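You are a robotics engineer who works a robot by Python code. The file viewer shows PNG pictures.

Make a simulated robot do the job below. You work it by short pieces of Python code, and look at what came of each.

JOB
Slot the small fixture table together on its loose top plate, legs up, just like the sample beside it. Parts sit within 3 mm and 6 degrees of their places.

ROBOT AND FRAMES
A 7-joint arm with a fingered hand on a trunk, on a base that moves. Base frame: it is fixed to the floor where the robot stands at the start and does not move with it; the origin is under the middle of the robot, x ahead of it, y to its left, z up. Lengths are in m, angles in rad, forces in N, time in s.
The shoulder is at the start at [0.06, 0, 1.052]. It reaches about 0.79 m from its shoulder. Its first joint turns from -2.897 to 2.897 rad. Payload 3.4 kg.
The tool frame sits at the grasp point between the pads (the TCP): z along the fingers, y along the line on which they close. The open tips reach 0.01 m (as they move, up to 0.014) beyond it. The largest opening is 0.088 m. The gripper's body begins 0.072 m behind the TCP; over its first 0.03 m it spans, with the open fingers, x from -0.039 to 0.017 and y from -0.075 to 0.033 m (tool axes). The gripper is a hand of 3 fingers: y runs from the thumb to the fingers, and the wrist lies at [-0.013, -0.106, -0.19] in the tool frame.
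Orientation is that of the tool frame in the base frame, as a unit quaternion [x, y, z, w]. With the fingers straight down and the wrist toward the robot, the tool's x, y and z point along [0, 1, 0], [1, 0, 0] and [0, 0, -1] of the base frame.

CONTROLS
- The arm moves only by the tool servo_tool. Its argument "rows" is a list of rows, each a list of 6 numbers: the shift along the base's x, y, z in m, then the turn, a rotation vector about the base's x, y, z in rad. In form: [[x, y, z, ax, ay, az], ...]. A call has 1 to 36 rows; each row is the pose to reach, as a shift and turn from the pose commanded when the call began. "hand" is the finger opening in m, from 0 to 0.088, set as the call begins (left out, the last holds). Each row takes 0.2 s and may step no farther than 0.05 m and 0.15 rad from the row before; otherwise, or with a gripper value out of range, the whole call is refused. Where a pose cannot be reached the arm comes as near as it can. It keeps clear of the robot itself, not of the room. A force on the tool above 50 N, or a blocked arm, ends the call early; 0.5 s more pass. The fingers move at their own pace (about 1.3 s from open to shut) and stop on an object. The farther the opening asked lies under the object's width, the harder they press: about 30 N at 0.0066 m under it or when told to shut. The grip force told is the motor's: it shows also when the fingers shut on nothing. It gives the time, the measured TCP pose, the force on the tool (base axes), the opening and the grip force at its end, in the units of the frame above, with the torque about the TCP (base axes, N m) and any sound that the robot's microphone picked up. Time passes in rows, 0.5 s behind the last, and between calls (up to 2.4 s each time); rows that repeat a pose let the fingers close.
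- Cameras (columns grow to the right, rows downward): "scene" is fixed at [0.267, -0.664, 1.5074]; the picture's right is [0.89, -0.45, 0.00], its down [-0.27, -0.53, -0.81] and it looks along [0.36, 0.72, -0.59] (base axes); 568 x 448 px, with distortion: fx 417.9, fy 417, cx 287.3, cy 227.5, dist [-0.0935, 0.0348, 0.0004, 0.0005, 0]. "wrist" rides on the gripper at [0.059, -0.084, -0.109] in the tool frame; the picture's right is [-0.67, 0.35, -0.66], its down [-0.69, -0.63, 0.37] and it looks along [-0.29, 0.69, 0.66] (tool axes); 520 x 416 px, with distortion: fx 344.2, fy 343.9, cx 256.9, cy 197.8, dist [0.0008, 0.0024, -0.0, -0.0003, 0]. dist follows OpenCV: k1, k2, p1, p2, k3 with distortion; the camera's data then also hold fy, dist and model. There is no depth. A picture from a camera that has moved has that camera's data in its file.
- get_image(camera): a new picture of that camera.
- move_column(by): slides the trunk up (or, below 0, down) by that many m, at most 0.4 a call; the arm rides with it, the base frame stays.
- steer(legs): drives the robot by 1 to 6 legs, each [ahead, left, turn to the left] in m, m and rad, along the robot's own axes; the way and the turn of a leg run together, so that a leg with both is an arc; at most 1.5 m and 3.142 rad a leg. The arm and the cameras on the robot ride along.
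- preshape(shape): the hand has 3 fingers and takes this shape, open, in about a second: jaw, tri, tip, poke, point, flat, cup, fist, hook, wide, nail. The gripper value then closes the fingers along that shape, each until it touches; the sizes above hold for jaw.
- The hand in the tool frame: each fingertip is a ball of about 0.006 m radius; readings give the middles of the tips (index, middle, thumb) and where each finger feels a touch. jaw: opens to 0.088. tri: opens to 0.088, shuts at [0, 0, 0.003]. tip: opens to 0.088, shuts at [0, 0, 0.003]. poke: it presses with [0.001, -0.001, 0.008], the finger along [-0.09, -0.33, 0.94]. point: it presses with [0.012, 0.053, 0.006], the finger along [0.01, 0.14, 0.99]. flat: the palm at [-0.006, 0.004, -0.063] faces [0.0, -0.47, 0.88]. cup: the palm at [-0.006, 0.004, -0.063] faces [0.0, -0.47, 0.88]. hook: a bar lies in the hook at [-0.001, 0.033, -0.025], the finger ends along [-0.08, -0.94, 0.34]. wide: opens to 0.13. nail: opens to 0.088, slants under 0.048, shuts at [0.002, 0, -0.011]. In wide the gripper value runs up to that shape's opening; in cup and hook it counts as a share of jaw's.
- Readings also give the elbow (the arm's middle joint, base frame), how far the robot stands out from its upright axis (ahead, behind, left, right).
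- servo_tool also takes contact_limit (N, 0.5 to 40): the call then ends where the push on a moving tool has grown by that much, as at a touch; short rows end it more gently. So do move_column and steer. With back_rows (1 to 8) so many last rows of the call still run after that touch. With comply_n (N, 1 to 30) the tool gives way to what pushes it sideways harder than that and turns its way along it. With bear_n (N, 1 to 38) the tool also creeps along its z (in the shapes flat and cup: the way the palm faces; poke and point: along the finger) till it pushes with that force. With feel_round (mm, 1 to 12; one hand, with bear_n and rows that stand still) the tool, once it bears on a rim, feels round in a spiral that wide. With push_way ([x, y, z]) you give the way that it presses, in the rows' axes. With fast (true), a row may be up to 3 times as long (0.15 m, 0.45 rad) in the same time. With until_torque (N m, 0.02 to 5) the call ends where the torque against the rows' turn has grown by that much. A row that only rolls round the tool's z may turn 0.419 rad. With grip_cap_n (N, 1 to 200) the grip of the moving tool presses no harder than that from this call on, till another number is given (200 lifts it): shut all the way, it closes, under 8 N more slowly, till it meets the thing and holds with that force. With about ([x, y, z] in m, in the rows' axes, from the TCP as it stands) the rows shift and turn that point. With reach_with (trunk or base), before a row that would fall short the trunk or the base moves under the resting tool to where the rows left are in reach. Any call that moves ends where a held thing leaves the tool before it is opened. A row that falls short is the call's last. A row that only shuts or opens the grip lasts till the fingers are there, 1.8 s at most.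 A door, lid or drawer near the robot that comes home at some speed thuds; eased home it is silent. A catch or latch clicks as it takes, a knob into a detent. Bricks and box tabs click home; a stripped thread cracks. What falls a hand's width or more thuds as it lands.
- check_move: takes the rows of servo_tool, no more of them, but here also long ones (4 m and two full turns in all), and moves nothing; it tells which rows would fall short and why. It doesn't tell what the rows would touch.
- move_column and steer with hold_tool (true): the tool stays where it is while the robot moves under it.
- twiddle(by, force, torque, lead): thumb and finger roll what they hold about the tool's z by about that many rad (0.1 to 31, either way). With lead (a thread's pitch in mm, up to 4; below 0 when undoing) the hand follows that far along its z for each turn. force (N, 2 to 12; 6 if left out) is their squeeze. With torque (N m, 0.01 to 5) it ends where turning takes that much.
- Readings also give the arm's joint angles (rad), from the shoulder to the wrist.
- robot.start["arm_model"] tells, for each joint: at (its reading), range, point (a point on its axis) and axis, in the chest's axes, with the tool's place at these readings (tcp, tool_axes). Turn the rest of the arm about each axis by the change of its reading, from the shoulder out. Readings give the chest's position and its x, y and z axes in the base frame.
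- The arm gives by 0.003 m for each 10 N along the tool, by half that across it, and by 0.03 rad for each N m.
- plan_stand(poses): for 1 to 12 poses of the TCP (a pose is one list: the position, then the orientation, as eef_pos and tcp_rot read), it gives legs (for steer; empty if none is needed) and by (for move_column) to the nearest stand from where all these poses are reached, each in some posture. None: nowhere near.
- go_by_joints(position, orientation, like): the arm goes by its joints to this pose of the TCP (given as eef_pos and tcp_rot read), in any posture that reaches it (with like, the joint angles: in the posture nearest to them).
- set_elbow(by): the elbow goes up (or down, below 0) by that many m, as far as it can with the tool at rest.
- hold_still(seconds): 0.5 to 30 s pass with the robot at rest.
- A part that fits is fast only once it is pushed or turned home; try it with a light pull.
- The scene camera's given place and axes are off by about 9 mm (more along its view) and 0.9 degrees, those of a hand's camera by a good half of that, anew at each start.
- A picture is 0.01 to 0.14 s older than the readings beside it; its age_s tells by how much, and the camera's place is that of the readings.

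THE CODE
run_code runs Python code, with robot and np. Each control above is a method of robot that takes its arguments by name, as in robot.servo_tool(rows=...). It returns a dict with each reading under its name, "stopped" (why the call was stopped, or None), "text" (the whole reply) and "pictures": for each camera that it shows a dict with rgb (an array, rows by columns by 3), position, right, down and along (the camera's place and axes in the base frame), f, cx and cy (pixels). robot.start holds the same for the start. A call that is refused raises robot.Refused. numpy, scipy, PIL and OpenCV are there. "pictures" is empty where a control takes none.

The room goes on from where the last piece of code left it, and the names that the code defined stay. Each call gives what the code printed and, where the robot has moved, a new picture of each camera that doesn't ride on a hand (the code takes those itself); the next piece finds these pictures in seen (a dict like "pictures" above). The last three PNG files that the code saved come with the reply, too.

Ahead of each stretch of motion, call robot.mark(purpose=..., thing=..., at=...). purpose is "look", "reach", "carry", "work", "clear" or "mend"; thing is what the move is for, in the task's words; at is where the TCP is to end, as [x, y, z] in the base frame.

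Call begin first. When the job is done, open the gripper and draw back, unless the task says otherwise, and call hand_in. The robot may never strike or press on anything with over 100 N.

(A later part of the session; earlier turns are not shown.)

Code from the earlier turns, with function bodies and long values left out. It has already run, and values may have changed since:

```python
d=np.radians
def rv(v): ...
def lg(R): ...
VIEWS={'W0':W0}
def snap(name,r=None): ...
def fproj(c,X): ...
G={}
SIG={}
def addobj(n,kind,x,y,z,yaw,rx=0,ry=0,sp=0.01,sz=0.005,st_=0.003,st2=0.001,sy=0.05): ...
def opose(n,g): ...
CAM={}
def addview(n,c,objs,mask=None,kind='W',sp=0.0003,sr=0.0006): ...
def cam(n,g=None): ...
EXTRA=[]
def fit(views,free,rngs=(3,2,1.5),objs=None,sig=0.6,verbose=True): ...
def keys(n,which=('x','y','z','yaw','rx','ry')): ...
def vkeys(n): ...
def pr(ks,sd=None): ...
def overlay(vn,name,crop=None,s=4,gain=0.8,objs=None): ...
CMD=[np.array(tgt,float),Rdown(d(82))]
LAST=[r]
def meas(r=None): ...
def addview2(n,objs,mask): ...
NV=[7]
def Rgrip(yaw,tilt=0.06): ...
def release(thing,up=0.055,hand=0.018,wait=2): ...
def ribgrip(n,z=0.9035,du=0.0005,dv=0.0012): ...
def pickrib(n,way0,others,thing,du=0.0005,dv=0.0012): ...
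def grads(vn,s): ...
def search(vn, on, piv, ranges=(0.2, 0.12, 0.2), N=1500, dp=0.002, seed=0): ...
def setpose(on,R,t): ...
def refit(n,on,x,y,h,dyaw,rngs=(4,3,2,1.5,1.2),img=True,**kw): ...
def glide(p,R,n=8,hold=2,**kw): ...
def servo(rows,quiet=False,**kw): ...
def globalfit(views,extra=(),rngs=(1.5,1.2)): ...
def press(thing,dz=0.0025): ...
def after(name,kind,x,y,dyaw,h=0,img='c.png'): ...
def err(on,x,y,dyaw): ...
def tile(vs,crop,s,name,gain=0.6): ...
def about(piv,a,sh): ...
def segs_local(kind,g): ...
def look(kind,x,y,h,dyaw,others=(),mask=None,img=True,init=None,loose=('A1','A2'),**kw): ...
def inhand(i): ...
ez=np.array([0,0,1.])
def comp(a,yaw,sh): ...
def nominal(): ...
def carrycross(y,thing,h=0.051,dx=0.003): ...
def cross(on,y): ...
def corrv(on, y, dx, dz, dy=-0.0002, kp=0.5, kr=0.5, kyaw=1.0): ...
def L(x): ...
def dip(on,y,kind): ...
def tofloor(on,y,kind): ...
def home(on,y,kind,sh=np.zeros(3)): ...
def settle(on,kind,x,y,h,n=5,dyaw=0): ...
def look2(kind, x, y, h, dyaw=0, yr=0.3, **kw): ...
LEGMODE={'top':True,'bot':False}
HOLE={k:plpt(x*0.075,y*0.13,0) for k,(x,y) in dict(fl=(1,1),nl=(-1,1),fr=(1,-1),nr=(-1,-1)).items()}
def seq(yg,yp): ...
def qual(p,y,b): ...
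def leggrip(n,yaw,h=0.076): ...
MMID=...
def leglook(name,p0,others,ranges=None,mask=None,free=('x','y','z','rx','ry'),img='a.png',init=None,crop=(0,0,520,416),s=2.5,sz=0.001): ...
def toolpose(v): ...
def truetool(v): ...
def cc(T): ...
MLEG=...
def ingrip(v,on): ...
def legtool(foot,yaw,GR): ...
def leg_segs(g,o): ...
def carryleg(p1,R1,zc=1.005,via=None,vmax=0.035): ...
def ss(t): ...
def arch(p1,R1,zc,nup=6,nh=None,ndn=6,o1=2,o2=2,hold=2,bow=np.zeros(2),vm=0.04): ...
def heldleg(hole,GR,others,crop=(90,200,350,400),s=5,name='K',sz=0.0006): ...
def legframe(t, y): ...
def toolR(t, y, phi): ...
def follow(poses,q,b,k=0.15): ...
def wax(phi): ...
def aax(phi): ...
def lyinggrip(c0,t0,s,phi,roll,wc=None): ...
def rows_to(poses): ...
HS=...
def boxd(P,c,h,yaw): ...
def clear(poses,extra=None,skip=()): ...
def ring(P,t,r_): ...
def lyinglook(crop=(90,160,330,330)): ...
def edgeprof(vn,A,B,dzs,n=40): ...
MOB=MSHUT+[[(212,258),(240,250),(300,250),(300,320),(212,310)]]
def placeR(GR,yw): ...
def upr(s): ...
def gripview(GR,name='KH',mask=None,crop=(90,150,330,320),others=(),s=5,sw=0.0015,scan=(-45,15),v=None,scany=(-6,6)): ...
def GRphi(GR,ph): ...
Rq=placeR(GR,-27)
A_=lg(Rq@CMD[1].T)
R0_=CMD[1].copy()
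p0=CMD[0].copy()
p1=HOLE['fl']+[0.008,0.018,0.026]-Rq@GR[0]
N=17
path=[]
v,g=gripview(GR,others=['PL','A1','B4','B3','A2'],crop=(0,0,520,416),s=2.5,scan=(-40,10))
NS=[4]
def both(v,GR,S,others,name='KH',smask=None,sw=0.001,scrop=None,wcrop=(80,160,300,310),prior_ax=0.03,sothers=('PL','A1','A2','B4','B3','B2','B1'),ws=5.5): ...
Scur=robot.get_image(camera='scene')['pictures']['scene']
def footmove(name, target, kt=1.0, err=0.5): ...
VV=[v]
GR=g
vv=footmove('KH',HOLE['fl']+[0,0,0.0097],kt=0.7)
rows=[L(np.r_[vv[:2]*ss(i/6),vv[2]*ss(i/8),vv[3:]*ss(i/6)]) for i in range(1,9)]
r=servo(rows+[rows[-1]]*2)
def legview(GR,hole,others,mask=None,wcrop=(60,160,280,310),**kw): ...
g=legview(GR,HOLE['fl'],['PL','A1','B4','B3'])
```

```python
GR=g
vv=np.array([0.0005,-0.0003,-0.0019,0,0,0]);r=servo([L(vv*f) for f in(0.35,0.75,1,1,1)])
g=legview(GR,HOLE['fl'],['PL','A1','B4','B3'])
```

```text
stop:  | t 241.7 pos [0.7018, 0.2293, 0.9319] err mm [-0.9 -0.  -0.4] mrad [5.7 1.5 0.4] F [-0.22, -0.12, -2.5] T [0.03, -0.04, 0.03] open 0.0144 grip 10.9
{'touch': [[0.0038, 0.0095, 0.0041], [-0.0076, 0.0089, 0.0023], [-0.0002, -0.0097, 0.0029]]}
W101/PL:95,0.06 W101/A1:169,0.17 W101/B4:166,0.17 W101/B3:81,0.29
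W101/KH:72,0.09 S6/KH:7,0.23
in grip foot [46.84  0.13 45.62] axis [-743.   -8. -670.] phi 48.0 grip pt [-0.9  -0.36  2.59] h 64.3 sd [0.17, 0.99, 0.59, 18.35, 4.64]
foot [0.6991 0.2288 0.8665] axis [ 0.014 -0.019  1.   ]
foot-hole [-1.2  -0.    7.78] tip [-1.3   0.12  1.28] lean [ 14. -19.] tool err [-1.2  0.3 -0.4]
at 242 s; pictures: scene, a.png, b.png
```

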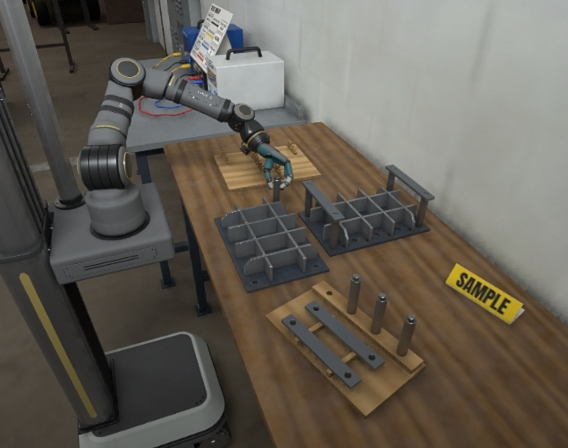

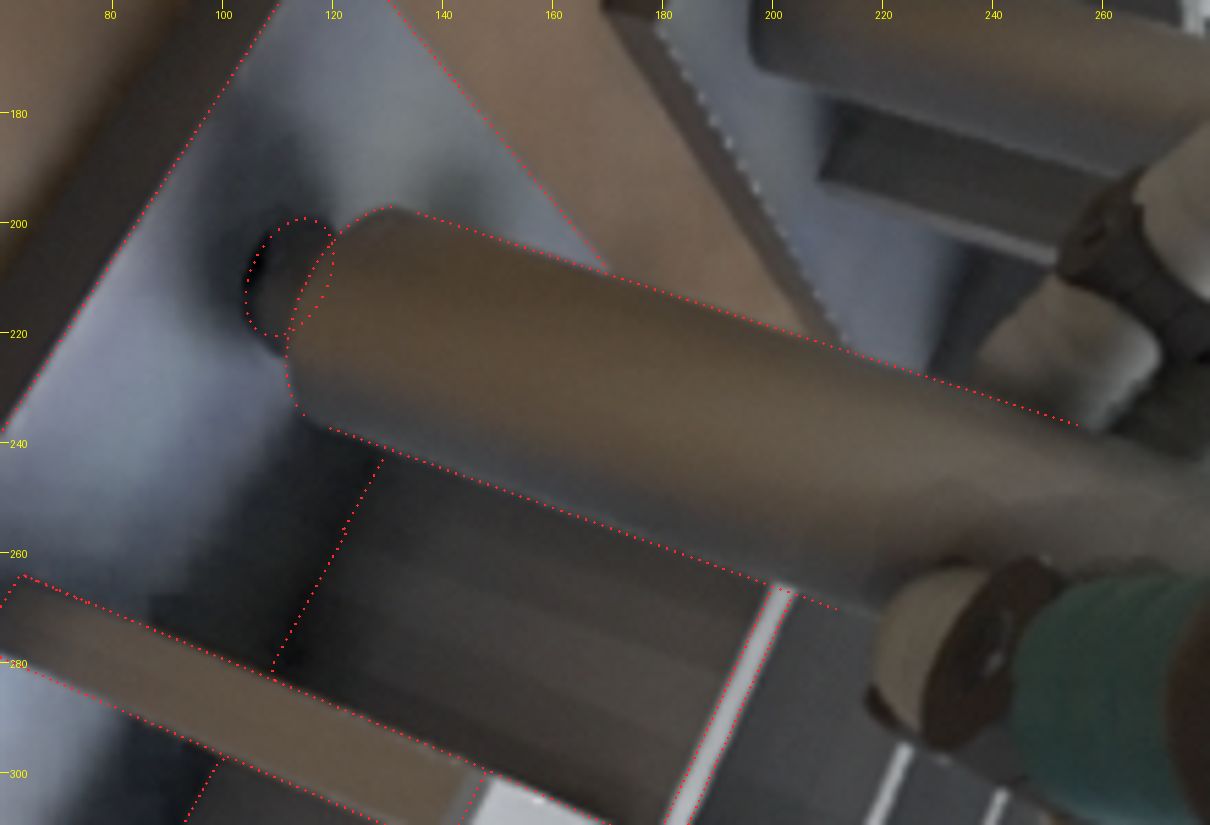

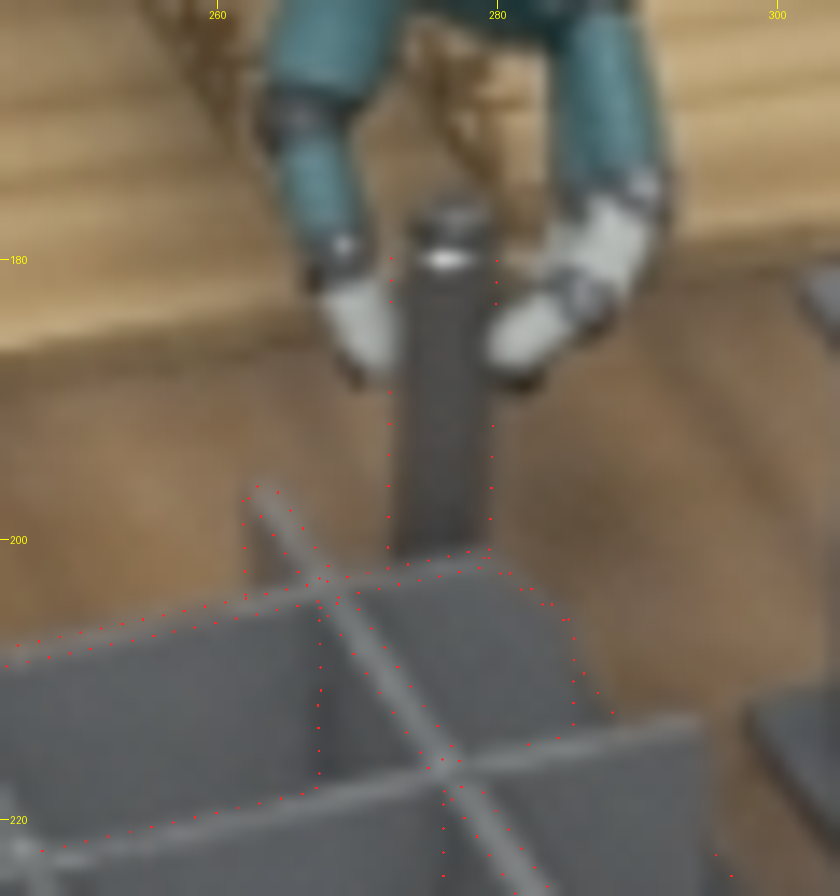

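```python
GR=g
rows=[[x*1e-3,0,-z*1e-3,0,0,0] for x,z in((0.5,0.1),(0.85,0.4),(0.85,1.0),(0.85,2.0),(0.8,3.3),(0.7,4.8),(0.6,6.3),(0.6,7.6),(0.6,8.6),(0.6,8.6),(0.6,8.6))]
r=servo(rows,contact_limit=4)
g=legview(GR,HOLE['fl'],['PL','A1','B4','B3'])
```

```text
stop: stopped in row 8: the force on the tool changed by as much as was asked; the commanded pose now lies on the row's line, as far along as the tool got | t 243.9 pos [0.7017, 0.2278, 0.9273] err mm [-1.7 -1.5  0.1] mrad [ 3.8 -0.5 -1.4] F [0.6, 0.0, -0.4] T [0.0, -0.02, 0.0] open 0.0146 grip 11.3
{'touch': [[0.0049, 0.0089, 0.004], [-0.0078, 0.0095, 0.0019], [0.0003, -0.0096, 0.0016]]}
W102/PL:128,0.06 W102/A1:179,0.14 W102/B4:162,0.21 W102/B3:82,0.32
W102/KH:73,0.11 S7/KH:8,0.28
in grip foot [46.42  0.24 45.34] axis [-744.   -9. -668.] phi 48.1 grip pt [-1.06 -0.36  2.77] h 63.8 sd [0.17, 0.98, 0.58, 18.23, 4.57]
foot [0.6995 0.2286 0.8637] axis [ 0.012 -0.02   1.   ]
foot-hole [-0.71 -0.21  5.  ] tip [-0.79 -0.08 -1.5 ] lean [ 12. -20.] tool err [-1.5  0.2  1.4]
at 244 s; pictures: scene, a.png, b.png
```

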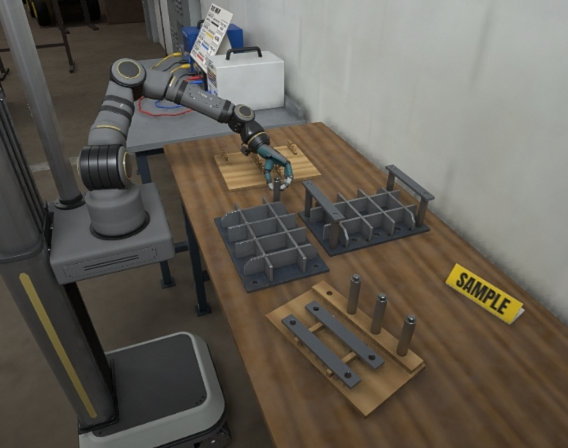

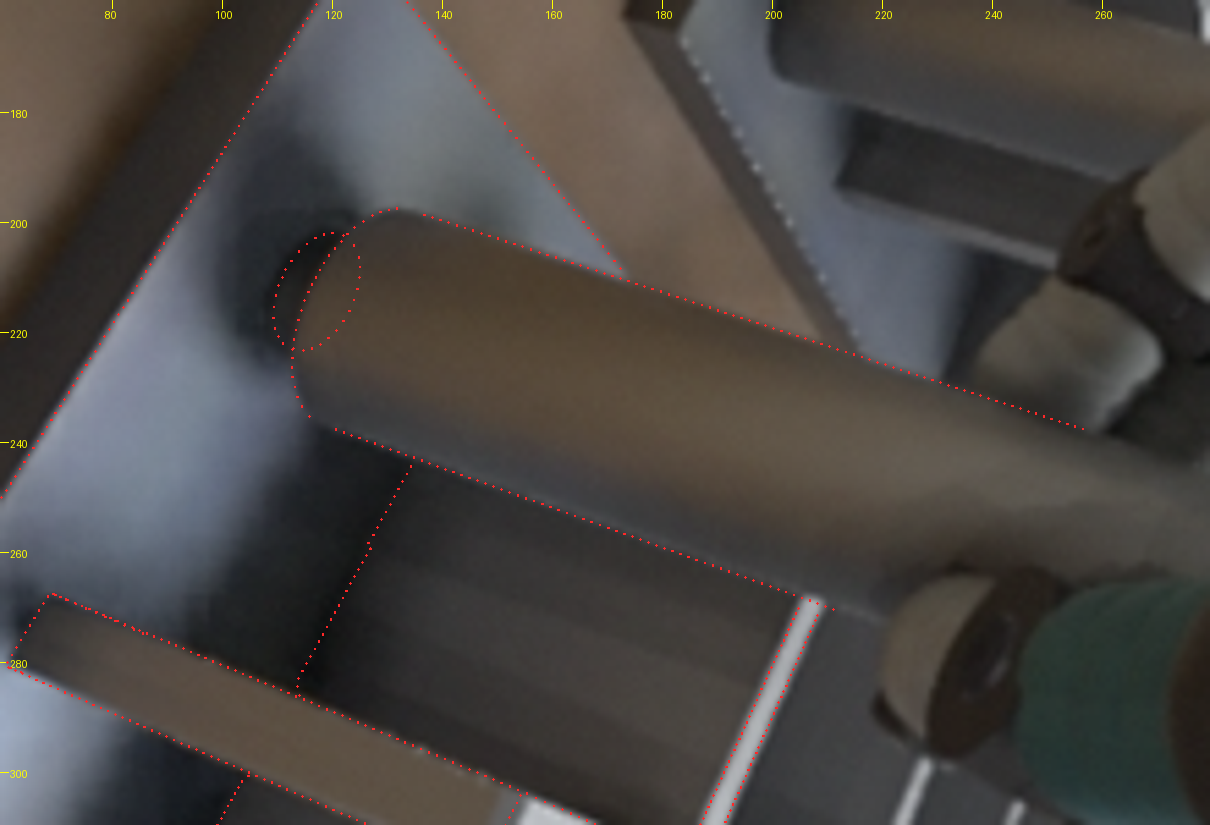

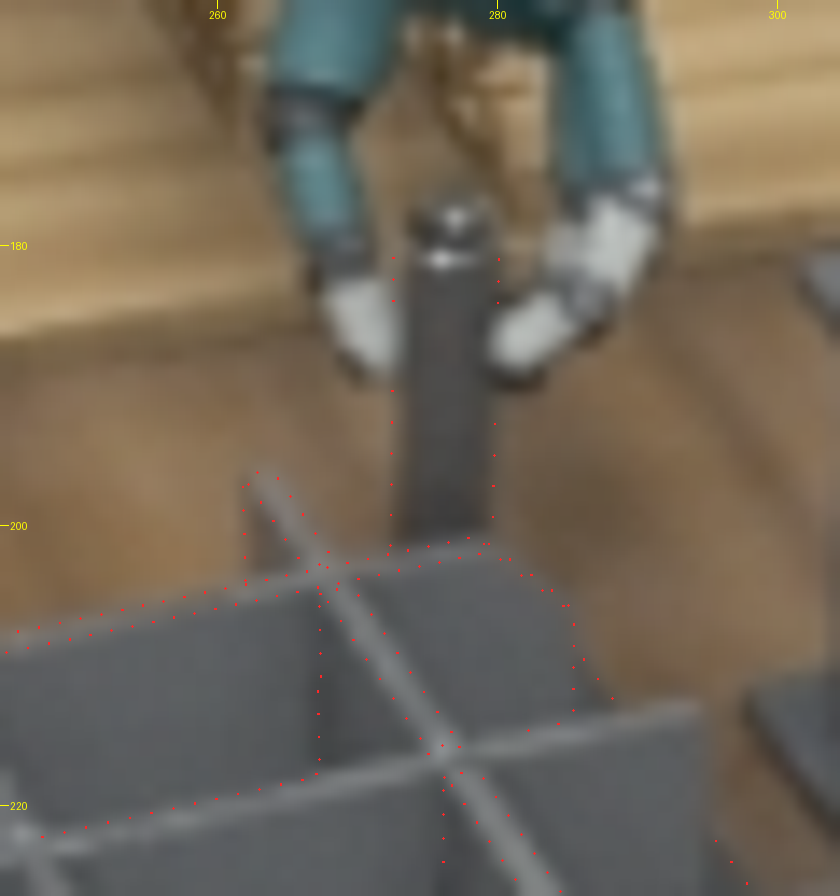

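```python
GR=g
rows=[[x*1e-3,0,z*1e-3,0,0,0] for x,z in((0.2,0.9),(0.55,1.7),(0.8,1.9),(0.8,1.9),(0.8,1.9))]
r=servo(rows)
g=legview(GR,HOLE['fl'],['PL','A1','B4','B3'])
```

```text
stop:  | t 245.2 pos [0.7036, 0.2302, 0.9301] err mm [-0.6  0.9  1. ] mrad [ 3.4  0.2 -0.4] F [0.0, 0.35, -2.41] T [0.0, 0.0, -0.01] open 0.0135 grip 11.6
{'touch': [[0.0044, 0.0093, 0.0057], [-0.0094, 0.0092, 0.0024], [0.0006, -0.0103, 0.0023]]}
W103/PL:95,0.05 W103/A1:232,0.14 W103/B4:186,0.14 W103/B3:80,0.30
W103/KH:77,0.10 S8/KH:8,0.23
in grip foot [45.79 -0.06 46.32] axis [-733.   -3. -680.] phi 47.2 grip pt [-1.12 -0.22  2.83] h 64.0 sd [0.17, 0.97, 0.57, 18.06, 4.53]
foot [0.6996 0.2286 0.8653] axis [ 0.026 -0.011  1.   ]
foot-hole [-0.65 -0.15  6.56] tip [-0.82 -0.08  0.06] lean [ 26. -11.] tool err [-1.4  1.   1.3]
at 245 s; pictures: scene, a.png, b.png
```

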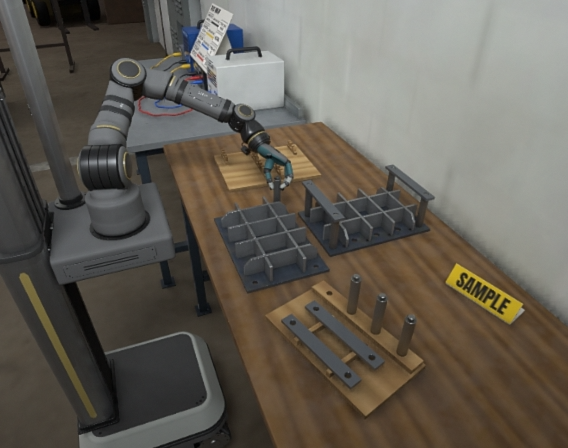

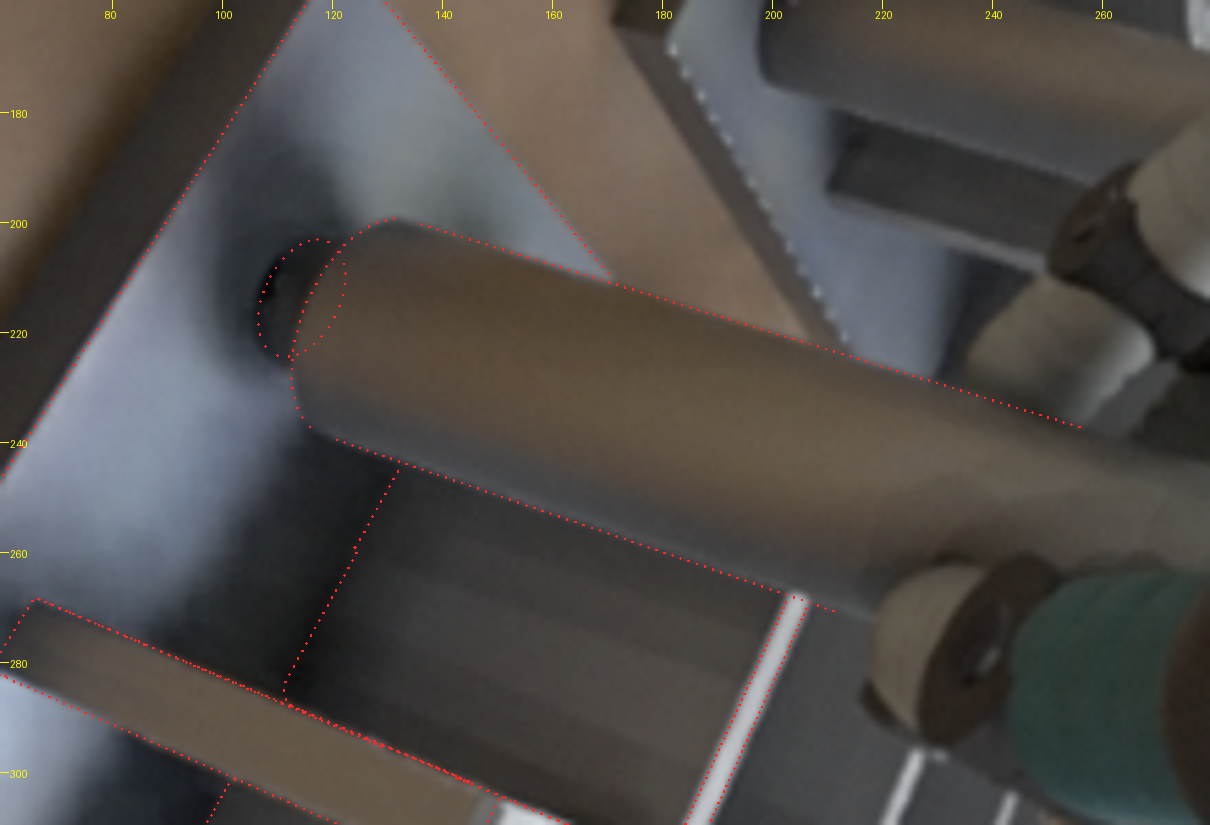

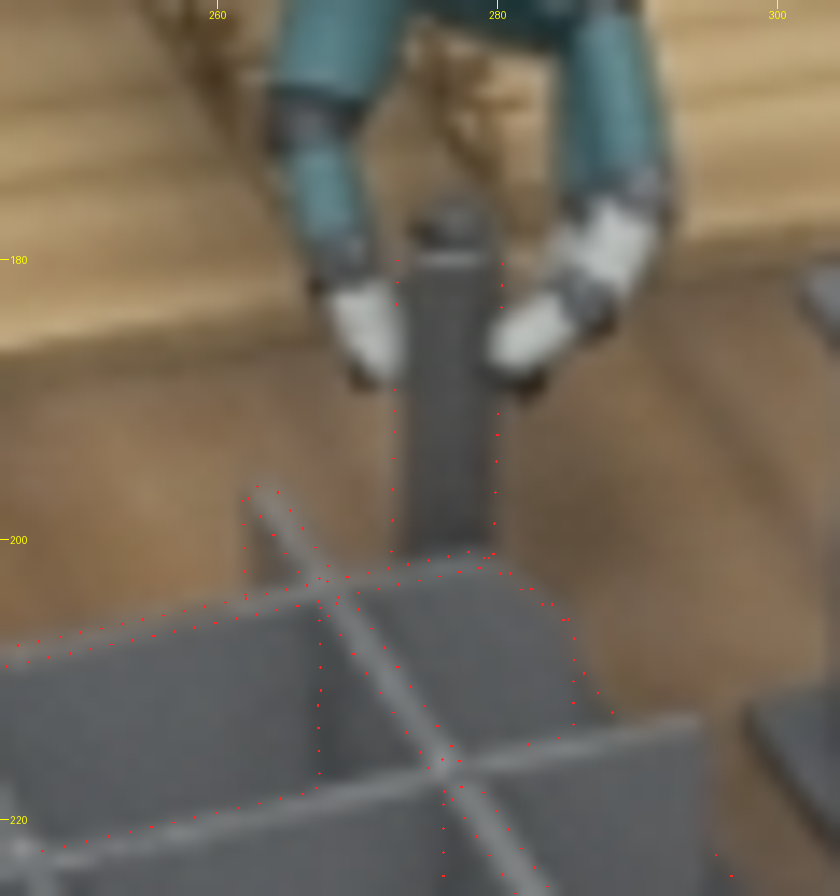

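```python
GR=g
rows=[[0,0,-z*1e-3,0,-a*1e-3,0] for a,z in((10,0.1),(18,0.4),(19,1.2),(19,2.4),(19,3.8),(19,5.2),(19,6.4),(19,7.3),(19,7.3))]
r=servo(rows,contact_limit=4)
g=legview(GR,HOLE['fl'],['PL','A1','B4','B3'])
```

```text
stop:  | t 247.3 pos [0.7021, 0.2289, 0.9233] err mm [-2.1 -0.4  1.5] mrad [-2.   2.3 -1.8] F [0.0, 0.8, -2.2] T [0.04, 0.01, 0.0] open 0.0129 grip 10.8
{'touch': [[0.0051, 0.0088, 0.0042], [-0.0088, 0.0094, 0.0025], [0.0, -0.0111, 0.0033]]}
W104/PL:104,0.07 W104/A1:165,0.12 W104/B4:151,0.21 W104/B3:81,0.38
W104/KH:79,0.09 S9/KH:5,0.29
in grip foot [46.08 -0.26 46.54] axis [-734.    0. -679.] phi 47.2 grip pt [-1.13 -0.26  2.84] h 64.3 sd [0.18, 0.99, 0.59, 18.23, 4.47]
foot [0.7001 0.2277 0.8577] axis [ 0.011 -0.004  1.   ]
foot-hole [-0.12 -1.09 -1.01] tip [-0.19 -1.06 -7.5 ] lean [11. -4.] tool err [-1.8  0.6  1.4]
at 247 s; pictures: scene, a.png, b.png
```

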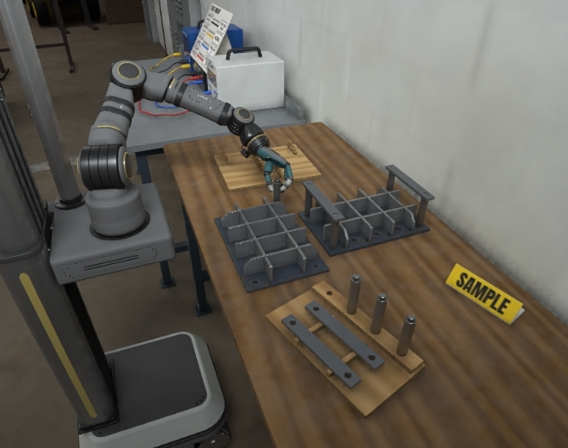

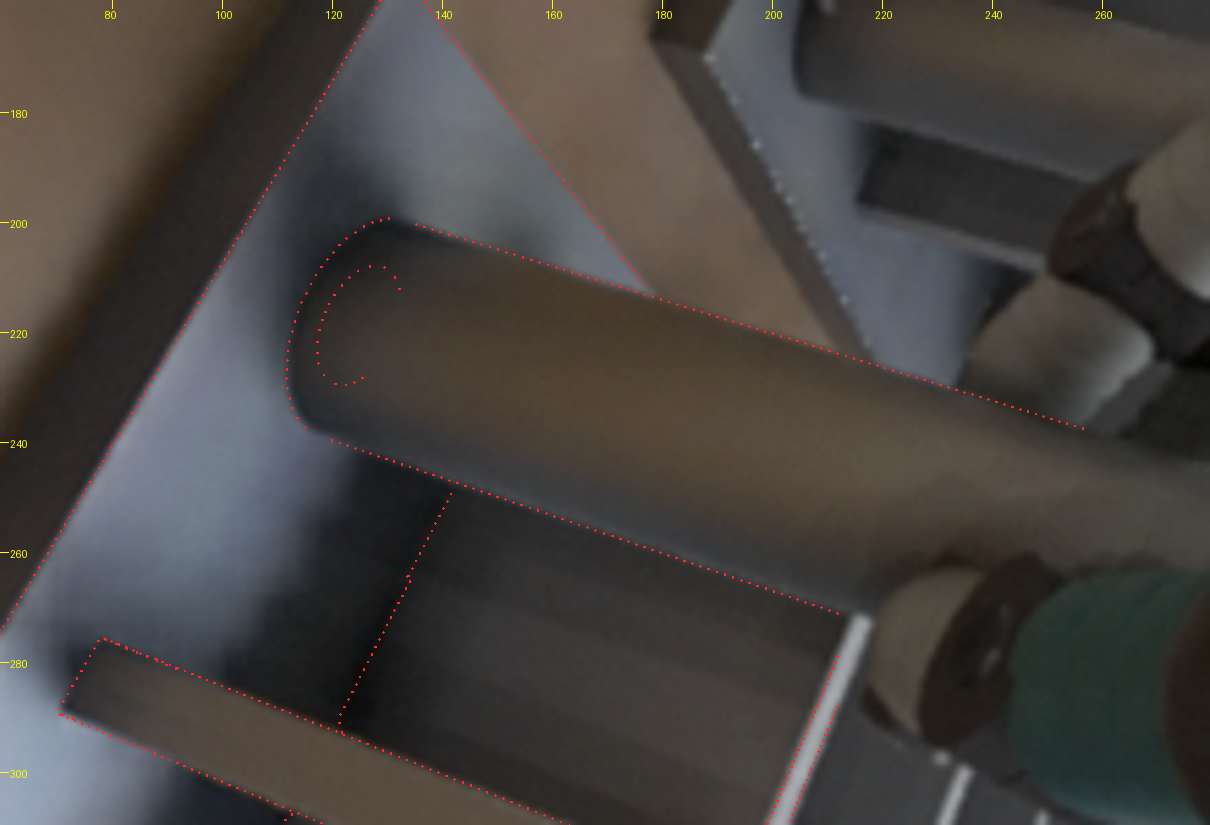

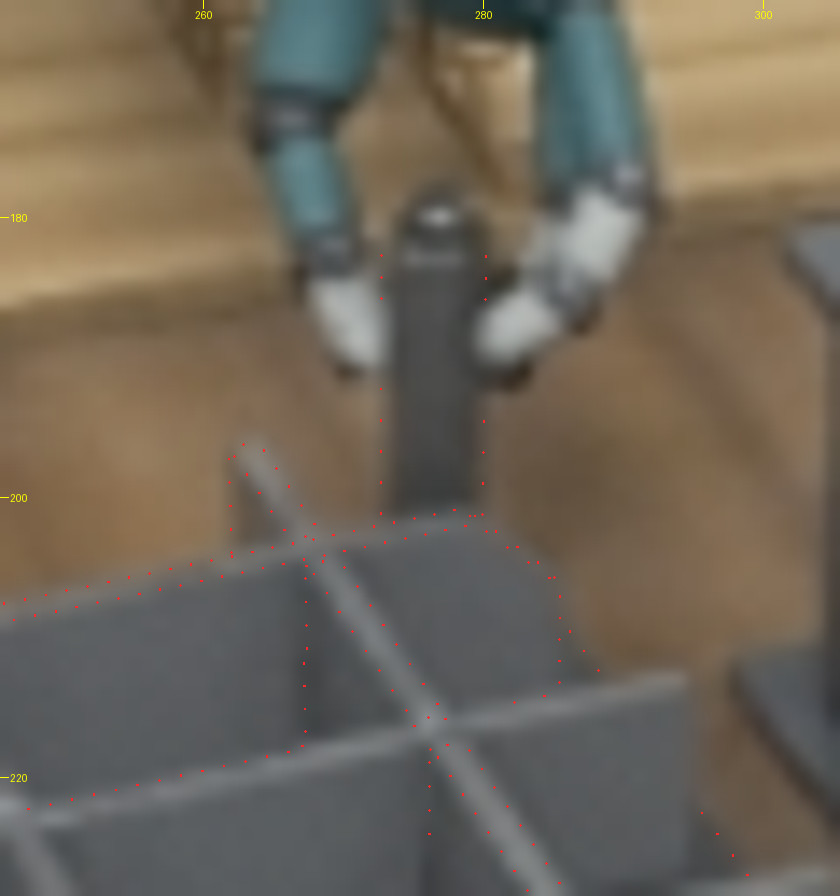

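```python
robot.mark(purpose='work',thing='leg',at=list(map(float,CMD[0]-[0,0,0.0025])))
r=servo([[0,0,-z*1e-3,0,0,0] for z in(1.2,2.4,2.4)])
bk=-CMD[1][:,2];pe=CMD[0]+bk*0.045+[0,0,0.05]
robot.mark(purpose='clear',thing='leg',at=list(map(float,pe)))
rows=[[0,0,0.0008,0,0,0],[0,0,0.001,0,0,0],[0,0,0.001,0,0,0]]+[L(np.r_[bk*b+[0,0,u+0.001],0,0,0]) for b,u in((0.005,0),(0.018,0.002),(0.033,0.012),(0.043,0.03),(0.045,0.045),(0.045,0.049))]
r=servo(rows,hand=0.040)
def standing(name,hole,others,mask=MMID,crop=(0,0,520,416),s=2.5,scene=True):
    v='W%d'%NV[0];NV[0]+=1;snap(v,LAST[0]);addobj(name,'leg',*hole,0,sp=0.001,sz=0.003,st_=0.03,st2=0.03,sy=1e-4)
    addview2(v,[name]+list(others),mask);nominal();LEGMODE['top']=True
    fit([v],vkeys(v),rngs=(6,4,3,2),objs=list(others),verbose=False)
    fr=keys(name,('x','y','z','rx','ry'));sd=fit([v],fr+vkeys(v),rngs=(3,2,1.5,1.2));Rk,tk=opose(name,G)
    print(name,'foot-hole',np.round((tk-hole)*1e3,2),'lean',np.round(Rk[:2,2]*1e3),'sd',[round(float(sd[k])*1e3,2) for k in fr]);pr(vkeys(v));overlay(v,'a.png',crop,s);return v
v=standing('Lfl',HOLE['fl'],['PL','A1','B4','B3','B2'])
```

```text
stop:  | t 248.0 pos [0.7025, 0.2285, 0.9221] err mm [-1.7 -0.8  2.7] mrad [-3.5  1.3 -1.1] F [0.5, -0.1, 2.0] T [-0.01, -0.04, -0.04] open 0.0128 grip 11.1
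{'touch': [[0.0038, 0.0094, 0.0049], [-0.0098, 0.0093, 0.0022], [0.0003, -0.0102, 0.003]]}
stop:  | t 251.8 pos [0.7177, 0.2584, 1.0018] err mm [-1.8 -0.1  1.8] mrad [-3.5  1.3 -1.1] F [0.0, 0.3, -0.2] T [0.0, 0.01, 0.03] open 0.039 grip 0.0
W105/Lfl:88,0.11 W105/PL:52,0.19 W105/A1:161,0.19 W105/B4:136,0.10 W105/B3:104,0.17 W105/B2:108,0.28
Lfl foot-hole [-0.11 -0.15 -0.54] lean [-1.  0.] sd [0.17, 0.67, 0.77, 9.98, 3.09]
vW105.0=0.35, vW105.1=-0.18, vW105.2=0.78, vW105.3=-1.19, vW105.4=1.57, vW105.5=-1.98
at 252 s; pictures: scene, a.png
```

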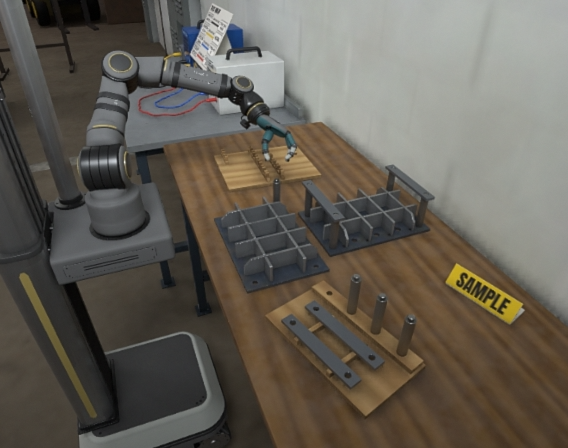

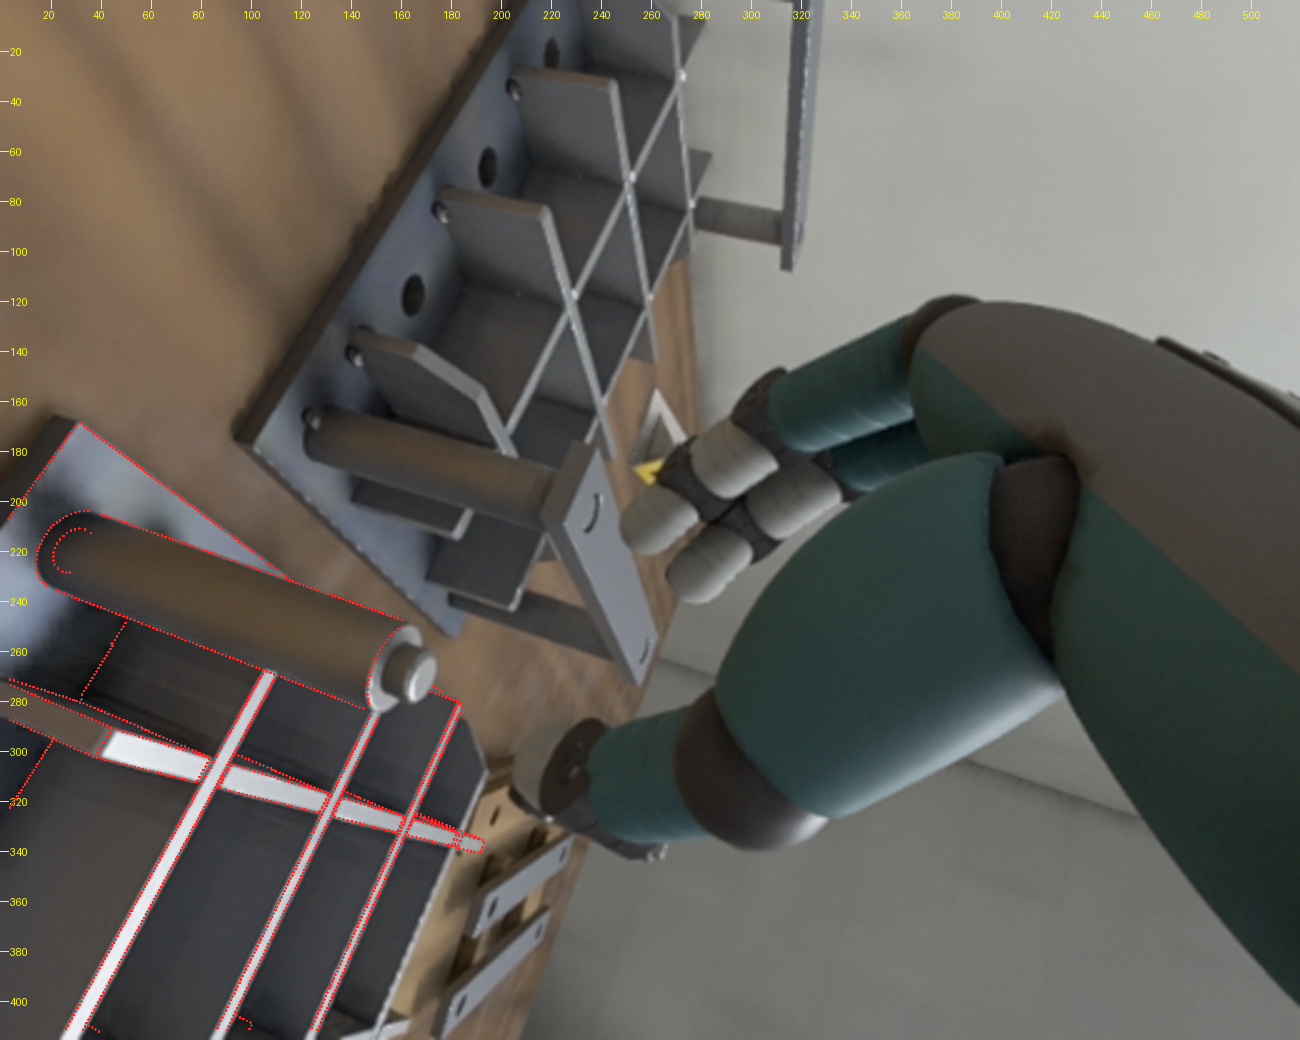

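```python
LOFF=np.array([0.0002,0.0009,0.0027])
b1=(0.232-0.087*0.25-0.02,0.304-0.249+0.002,-0.087,1.052);dB=np.array([b1[0]-0.232,b1[1]-0.304,0])
q1=np.array(LAST[0]['joint angles']);p2,R2=leggrip('G2',25)
print(follow([(CMD[0]+dB,CMD[1]),((CMD[0]+dB+p2+[0,0,0.08])/2,rv(0.5*lg(R2@CMD[1].T))@CMD[1]),(p2+[0,0,0.045],R2),(p2,R2)],q1,b1))
P=CMD[0]+HS[:,:3]@CMD[1].T;print('lowest hand point',(P[:,2]-HS[:,3]).min())
robot.mark(purpose='reach',thing='leg',at=list(map(float,p2)))
r=robot.steer(legs=[[-0.02,-0.25,0]]);LAST[0]=r;print(r['stopped'],r['time'],r['robot x, y, heading'],r['chest position'],r['eef_pos'],r['joint angles'])
CMD[0],CMD[1]=meas(r)
```

```text
[([-1.08, 0.12, -1.28, 1.99, -0.14, 0.47, -0.28], 0.0, 0.56), ([0.12, 0.54, -0.76, 1.55, 1.12, 1.23, -1.73], 0.0, 0.59), ([0.14, 0.6, -0.72, 1.61, 1.19, 1.16, -1.83], 0.0, 0.84)]
lowest hand point 0.9880169998813046
None 253.7 [0.191, 0.056, -0.09] [0.1891, 0.0608, 1.0522] [0.6758, 0.0129, 0.9995] [-1.347, 0.887, -1.333, 1.752, -0.145, 0.888, 0.419]
at 254 s; pictures: scene
```

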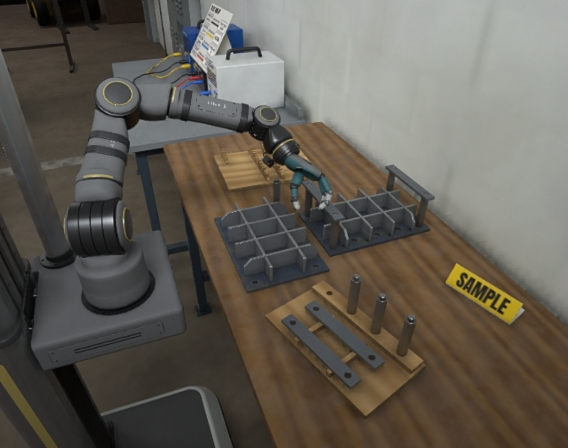

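```python
b1=(0.1891,0.0608,-0.09,1.052)
p2,R2=leggrip('G2',25);pre=p2+[0,0,0.045]
rows=arch(pre,R2,1.012,nup=5,o1=5,nh=15,ndn=7,o2=5,hold=1);Z=np.array(rows)
print(len(rows),min((CMD[0]+z[:3]+HS[:,:3]@(rv(z[3:])@CMD[1]).T)[:,2].__sub__(HS[:,3]).min() for z in Z),robot.check_move(rows=rows)['text'][:150])
r=servo(rows,hand=0.036);print(r['joint angles'])
def trayview(names,others=(),mask=MMID,crop=(0,0,520,416),s=2.5):
    v='W%d'%NV[0];NV[0]+=1;snap(v,LAST[0]);addview(v,VIEWS[v],list(names)+list(others),mask,sp=0.003,sr=0.002);nominal();LEGMODE['top']=True;VV[0]=v
    fit([v],vkeys(v),rngs=(8,6,4,3,2,1.5),objs=list(names)+list(others));pr(vkeys(v));overlay(v,'a.png',crop,s);return v
e_=opose('G2',G)[1]-opose('G1',G)[1];e_[2]=0;print(e_)
for i,n in((1,'G3'),(2,'G4')):
    setpose(n,np.eye(3),opose('G2',G)[1]+e_*i*0.9985)
v=trayview(['G2','G3'],['PL','A1','B1'])
```

```text
18 0.9880389801872208 every row is in reach
fingertips at the last pose, as now bent (base frame): [[0.682, -0.182, 0.996], [0.688, -0.196, 0.997], [0.636, -0.209, 0.995]]
stop:  | t 257.6 pos [0.6604, -0.1979, 0.9993] err mm [ 0.  -0.7  1.3] mrad [5.5 0.6 0.2] F [0.6, -0.6, -0.2] T [-0.01, -0.01, 0.01] open 0.0347 grip 0.0
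[0.169, 0.541, -0.703, 1.52, 1.096, 1.232, -1.716]
[ 0.0127114  -0.06391106  0.        ]
W106/G2:48,0.14 W106/G3:64,0.33 W106/PL:78,0.17 W106/B1:60,0.17
vW106.0=-1.31, vW106.1=-0.07, vW106.2=0.00, vW106.3=-0.41, vW106.4=-1.31, vW106.5=-0.73
at 258 s; pictures: scene, a.png
```

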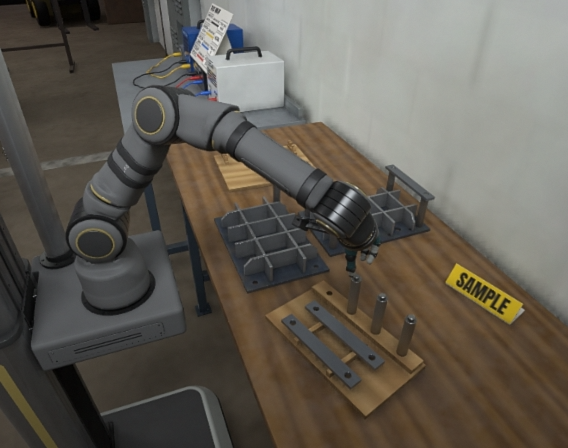

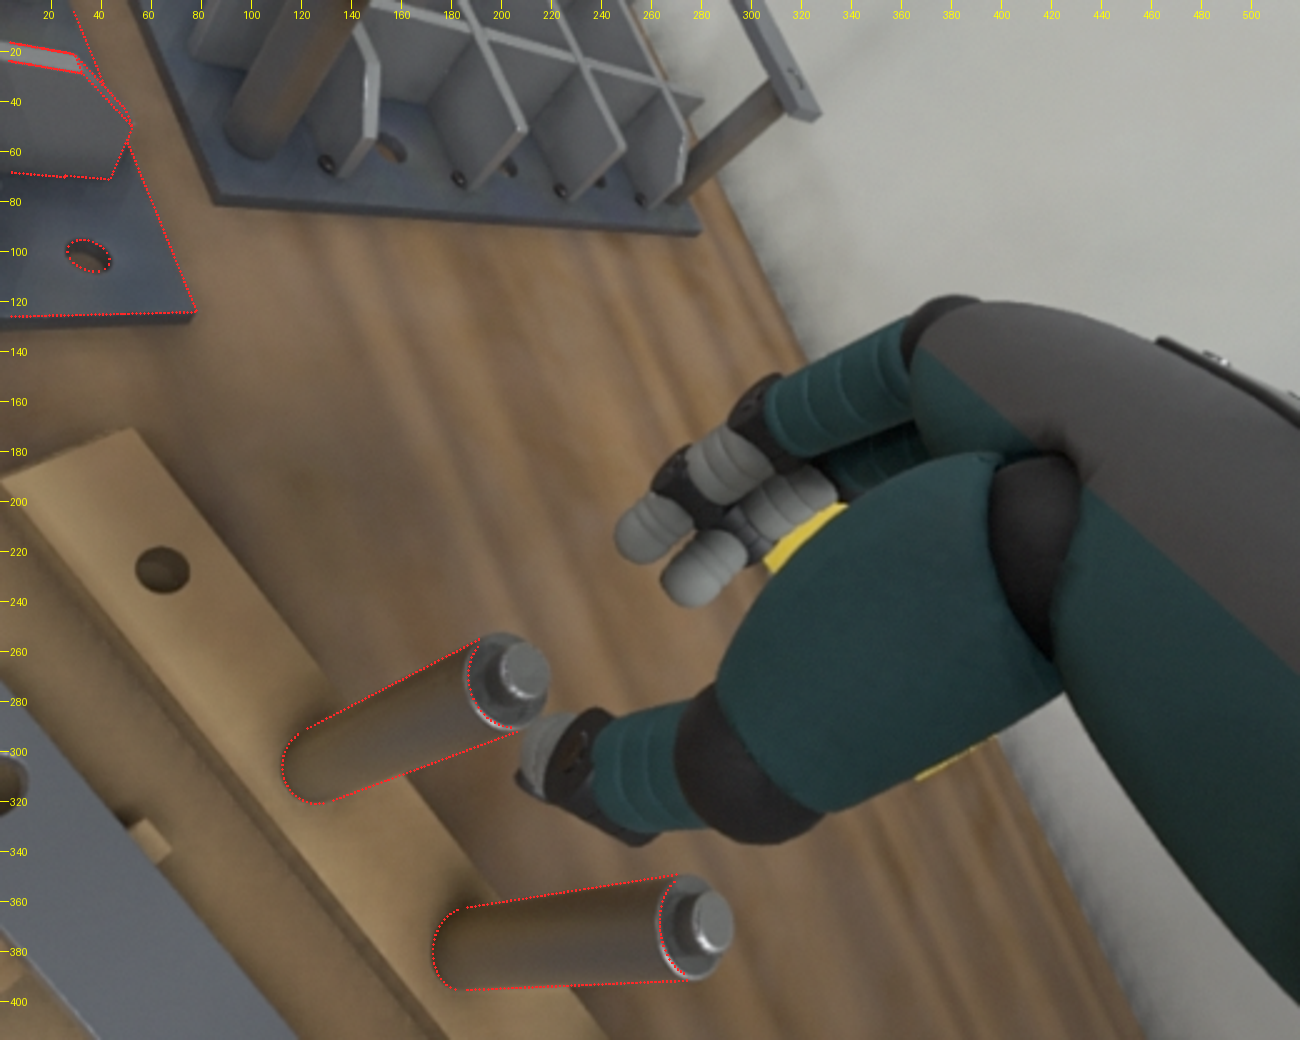

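```python
CAM['S1']['objs']=['G3','G4'];
for n in('G2','G3','G4'):
    for k in'xy':SIG[n+'.'+k]=(G[n+'.'+k],0.003)
    SIG[n+'.z']=(0.8743,0.0003)
CAM['W84']['objs']=['G2','PL','A1','B1','B2'];CAM['W86']['objs']=['G2','PL','A1','B1']
fr=keys('G2','xyz')+keys('G3','xyz')+keys('G4','xyz')
sd=fit([v,'W84','W86','S1'],fr+vkeys(v)+vkeys('W84')+vkeys('W86'),rngs=(2,1.5,1.2),verbose=False);pr(fr+vkeys(v))
pt,Rt=truetool(v);print('true-cmd',np.round((pt-CMD[0])*1e3,1),'true-meas',np.round((pt-meas()[0])*1e3,1),np.round(lg(Rt@CMD[1].T)*1e3,1))
p2,R2=leggrip('G2',25);p2=p2-0.5*(pt-meas()[0])*[1,1,0];vv=np.r_[p2-CMD[0],0,0,0]
r=servo([L(np.r_[vv[:2]*min(1,f*2),vv[2]*f,0,0,0]) for f in(0.1,0.3,0.55,0.76,0.9,0.97,1,1)],hand=0.030)
MG30=CAM['W86']['mask']
def atleg(n,others,mask=MG30):
    v=trayview([n],others,mask,crop=(100,190,400,410),s=4)
    pt,Rt=truetool(v);Rk,tk=opose(n,G);gp=Rt.T@(tk+Rk[:,2]*0.076-pt);print('leg in tool',np.round(gp*1e3,2),'true-cmd',np.round((pt-CMD[0])*1e3,1));return v,gp
v,gp=atleg('G2',['G3','PL','B1'])
```

```text
G2.x=661.01, G2.y=-196.47, G2.z=874.31, G3.x=673.77, G3.y=-260.49, G3.z=874.34, G4.x=686.30, G4.y=-324.09, G4.z=874.30, vW106.0=-0.47, vW106.1=-0.73, vW106.2=-0.15, vW106.3=-0.65, vW106.4=-1.50, vW106.5=-0.92
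true-cmd [ 0.1 -0.6  1.6] true-meas [0.1 0.1 0.3] [ 5.7 -1.   2. ]
stop:  | t 259.4 pos [0.6609, -0.1974, 0.9535] err mm [ 0.8 -0.3  0.5] mrad [ 4.4 -1.   0.2] F [-1.3, 0.1, 0.6] T [0.01, -0.03, 0.0] open 0.0314 grip 0.1
W107/G2:64,0.14 W107/G3:91,0.24 W107/PL:72,0.18 W107/B1:10,0.56
vW107.0=0.46, vW107.1=0.35, vW107.2=2.04, vW107.3=0.81, vW107.4=-1.39, vW107.5=-0.64
leg in tool [ 0.18 -0.17  4.31] true-cmd [1.  0.5 1.7]
at 259 s; pictures: scene, a.png
```

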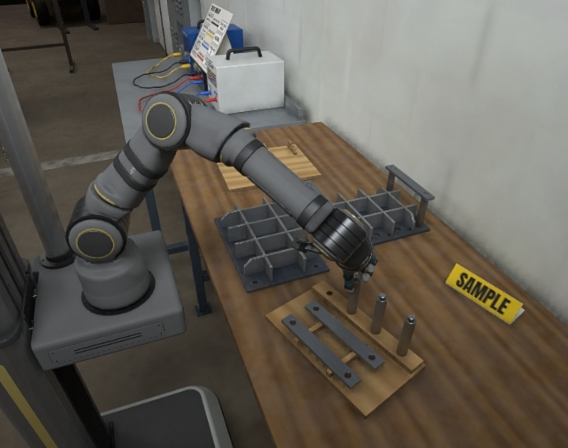

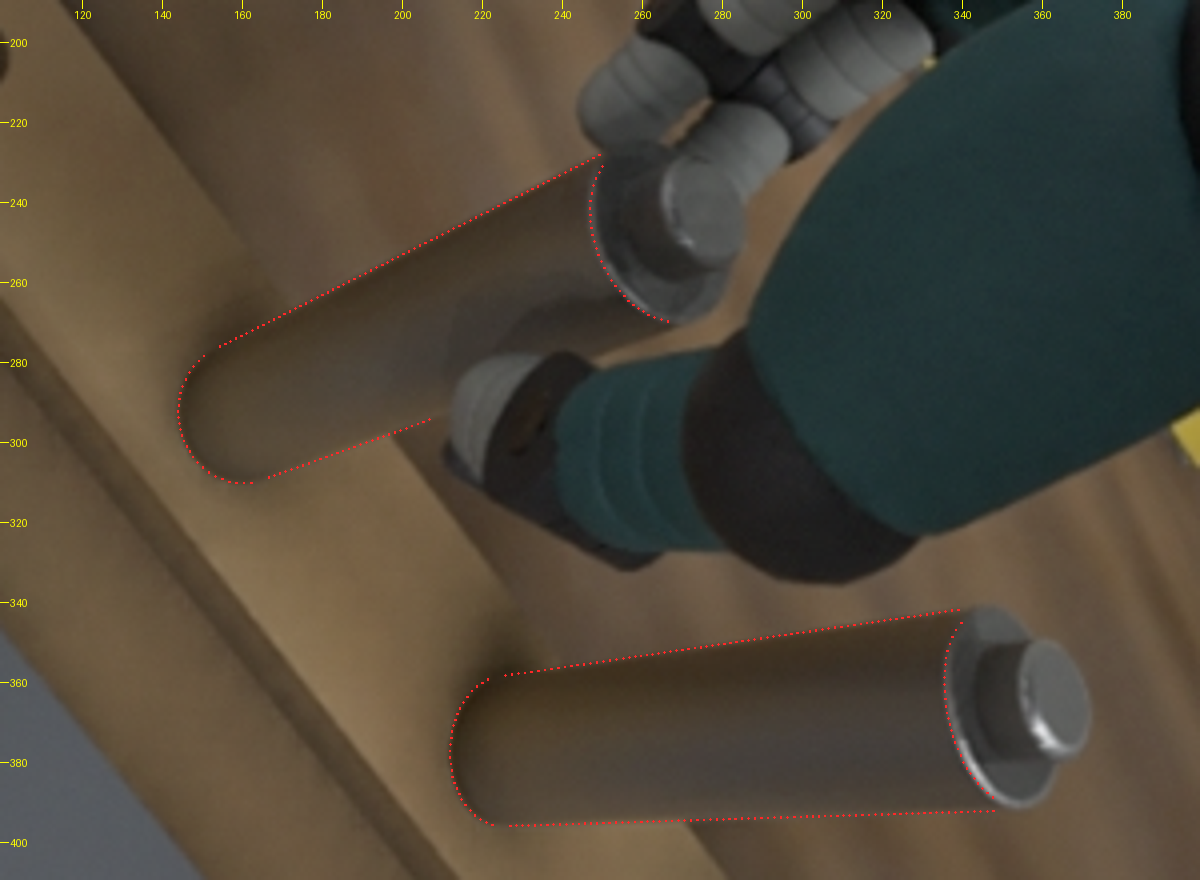

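```python
def closeleg(n,others,cap=9):
    r=servo([[0]*6]*2,hand=0.0,grip_cap_n=cap);print(r['fingertips'],cc(r['fingertips']))
    vp=VV[0];v='W%d'%NV[0];NV[0]+=1;snap(v,r);LEGMODE['top']=True
    addobj('KH','leg',*opose(n,G)[1],0,sp=0.0005,sz=0.0003,st_=0.03,st2=0.03,sy=1e-4)
    addview(v,VIEWS[v],['KH']+list(others),MLEG,sp=0.003,sr=0.002);VV[0]=v
    for k in vkeys(v):G[k]=G[k.replace(v,vp)]
    fit([v],vkeys(v),objs=list(others),rngs=(3,2,1.5),verbose=False)
    fr=keys('KH',('x','y','z','rx','ry'));sd=fit([v],fr+vkeys(v),rngs=(5,3,2,1.5,1.2));pr(fr)
    g=ingrip(v,'KH');HG=-(g[0]-[-0.001,0,0.0027])@g[1];print('in grip',np.round(g[0]*1e3,2),np.round(g[1]*1e3),'grip pt',np.round((g[0]+g[1]*HG)*1e3,2));overlay(v,'a.png',(130,190,390,400),5);return g
GR=closeleg('G2',['G3','PL'])
```

```text
stop:  | t 261.0 pos [0.6609, -0.1974, 0.9533] err mm [ 0.8 -0.3  0.3] mrad [ 4.4 -1.  -1.5] F [-0.06, 0.01, 0.24] T [0.0, -0.01, 0.01] open 0.0147 grip 6.1
{'touch': [[0.0034, 0.0079, 0.0035], [-0.0055, 0.0064, 0.0031], [0.0003, -0.0107, 0.003]]}
[[0.0051, 0.0125, 0.0031], [-0.0091, 0.0097, 0.0029], [-0.0004, -0.0156, 0.0025]] (array([ 0.4, -1.2]), np.float64(14.5))
W108/KH:60,0.10 W108/G3:94,0.22 W108/PL:74,0.16
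KH.x=660.91, KH.y=-196.49, KH.z=874.29, KH.rx=-0.42, KH.ry=7.24
in grip [ 3.000e-02 -3.460e+00  7.989e+01] [   0.   48. -999.] grip pt [0.05 0.25 2.71]
at 261 s; pictures: scene, a.png
```

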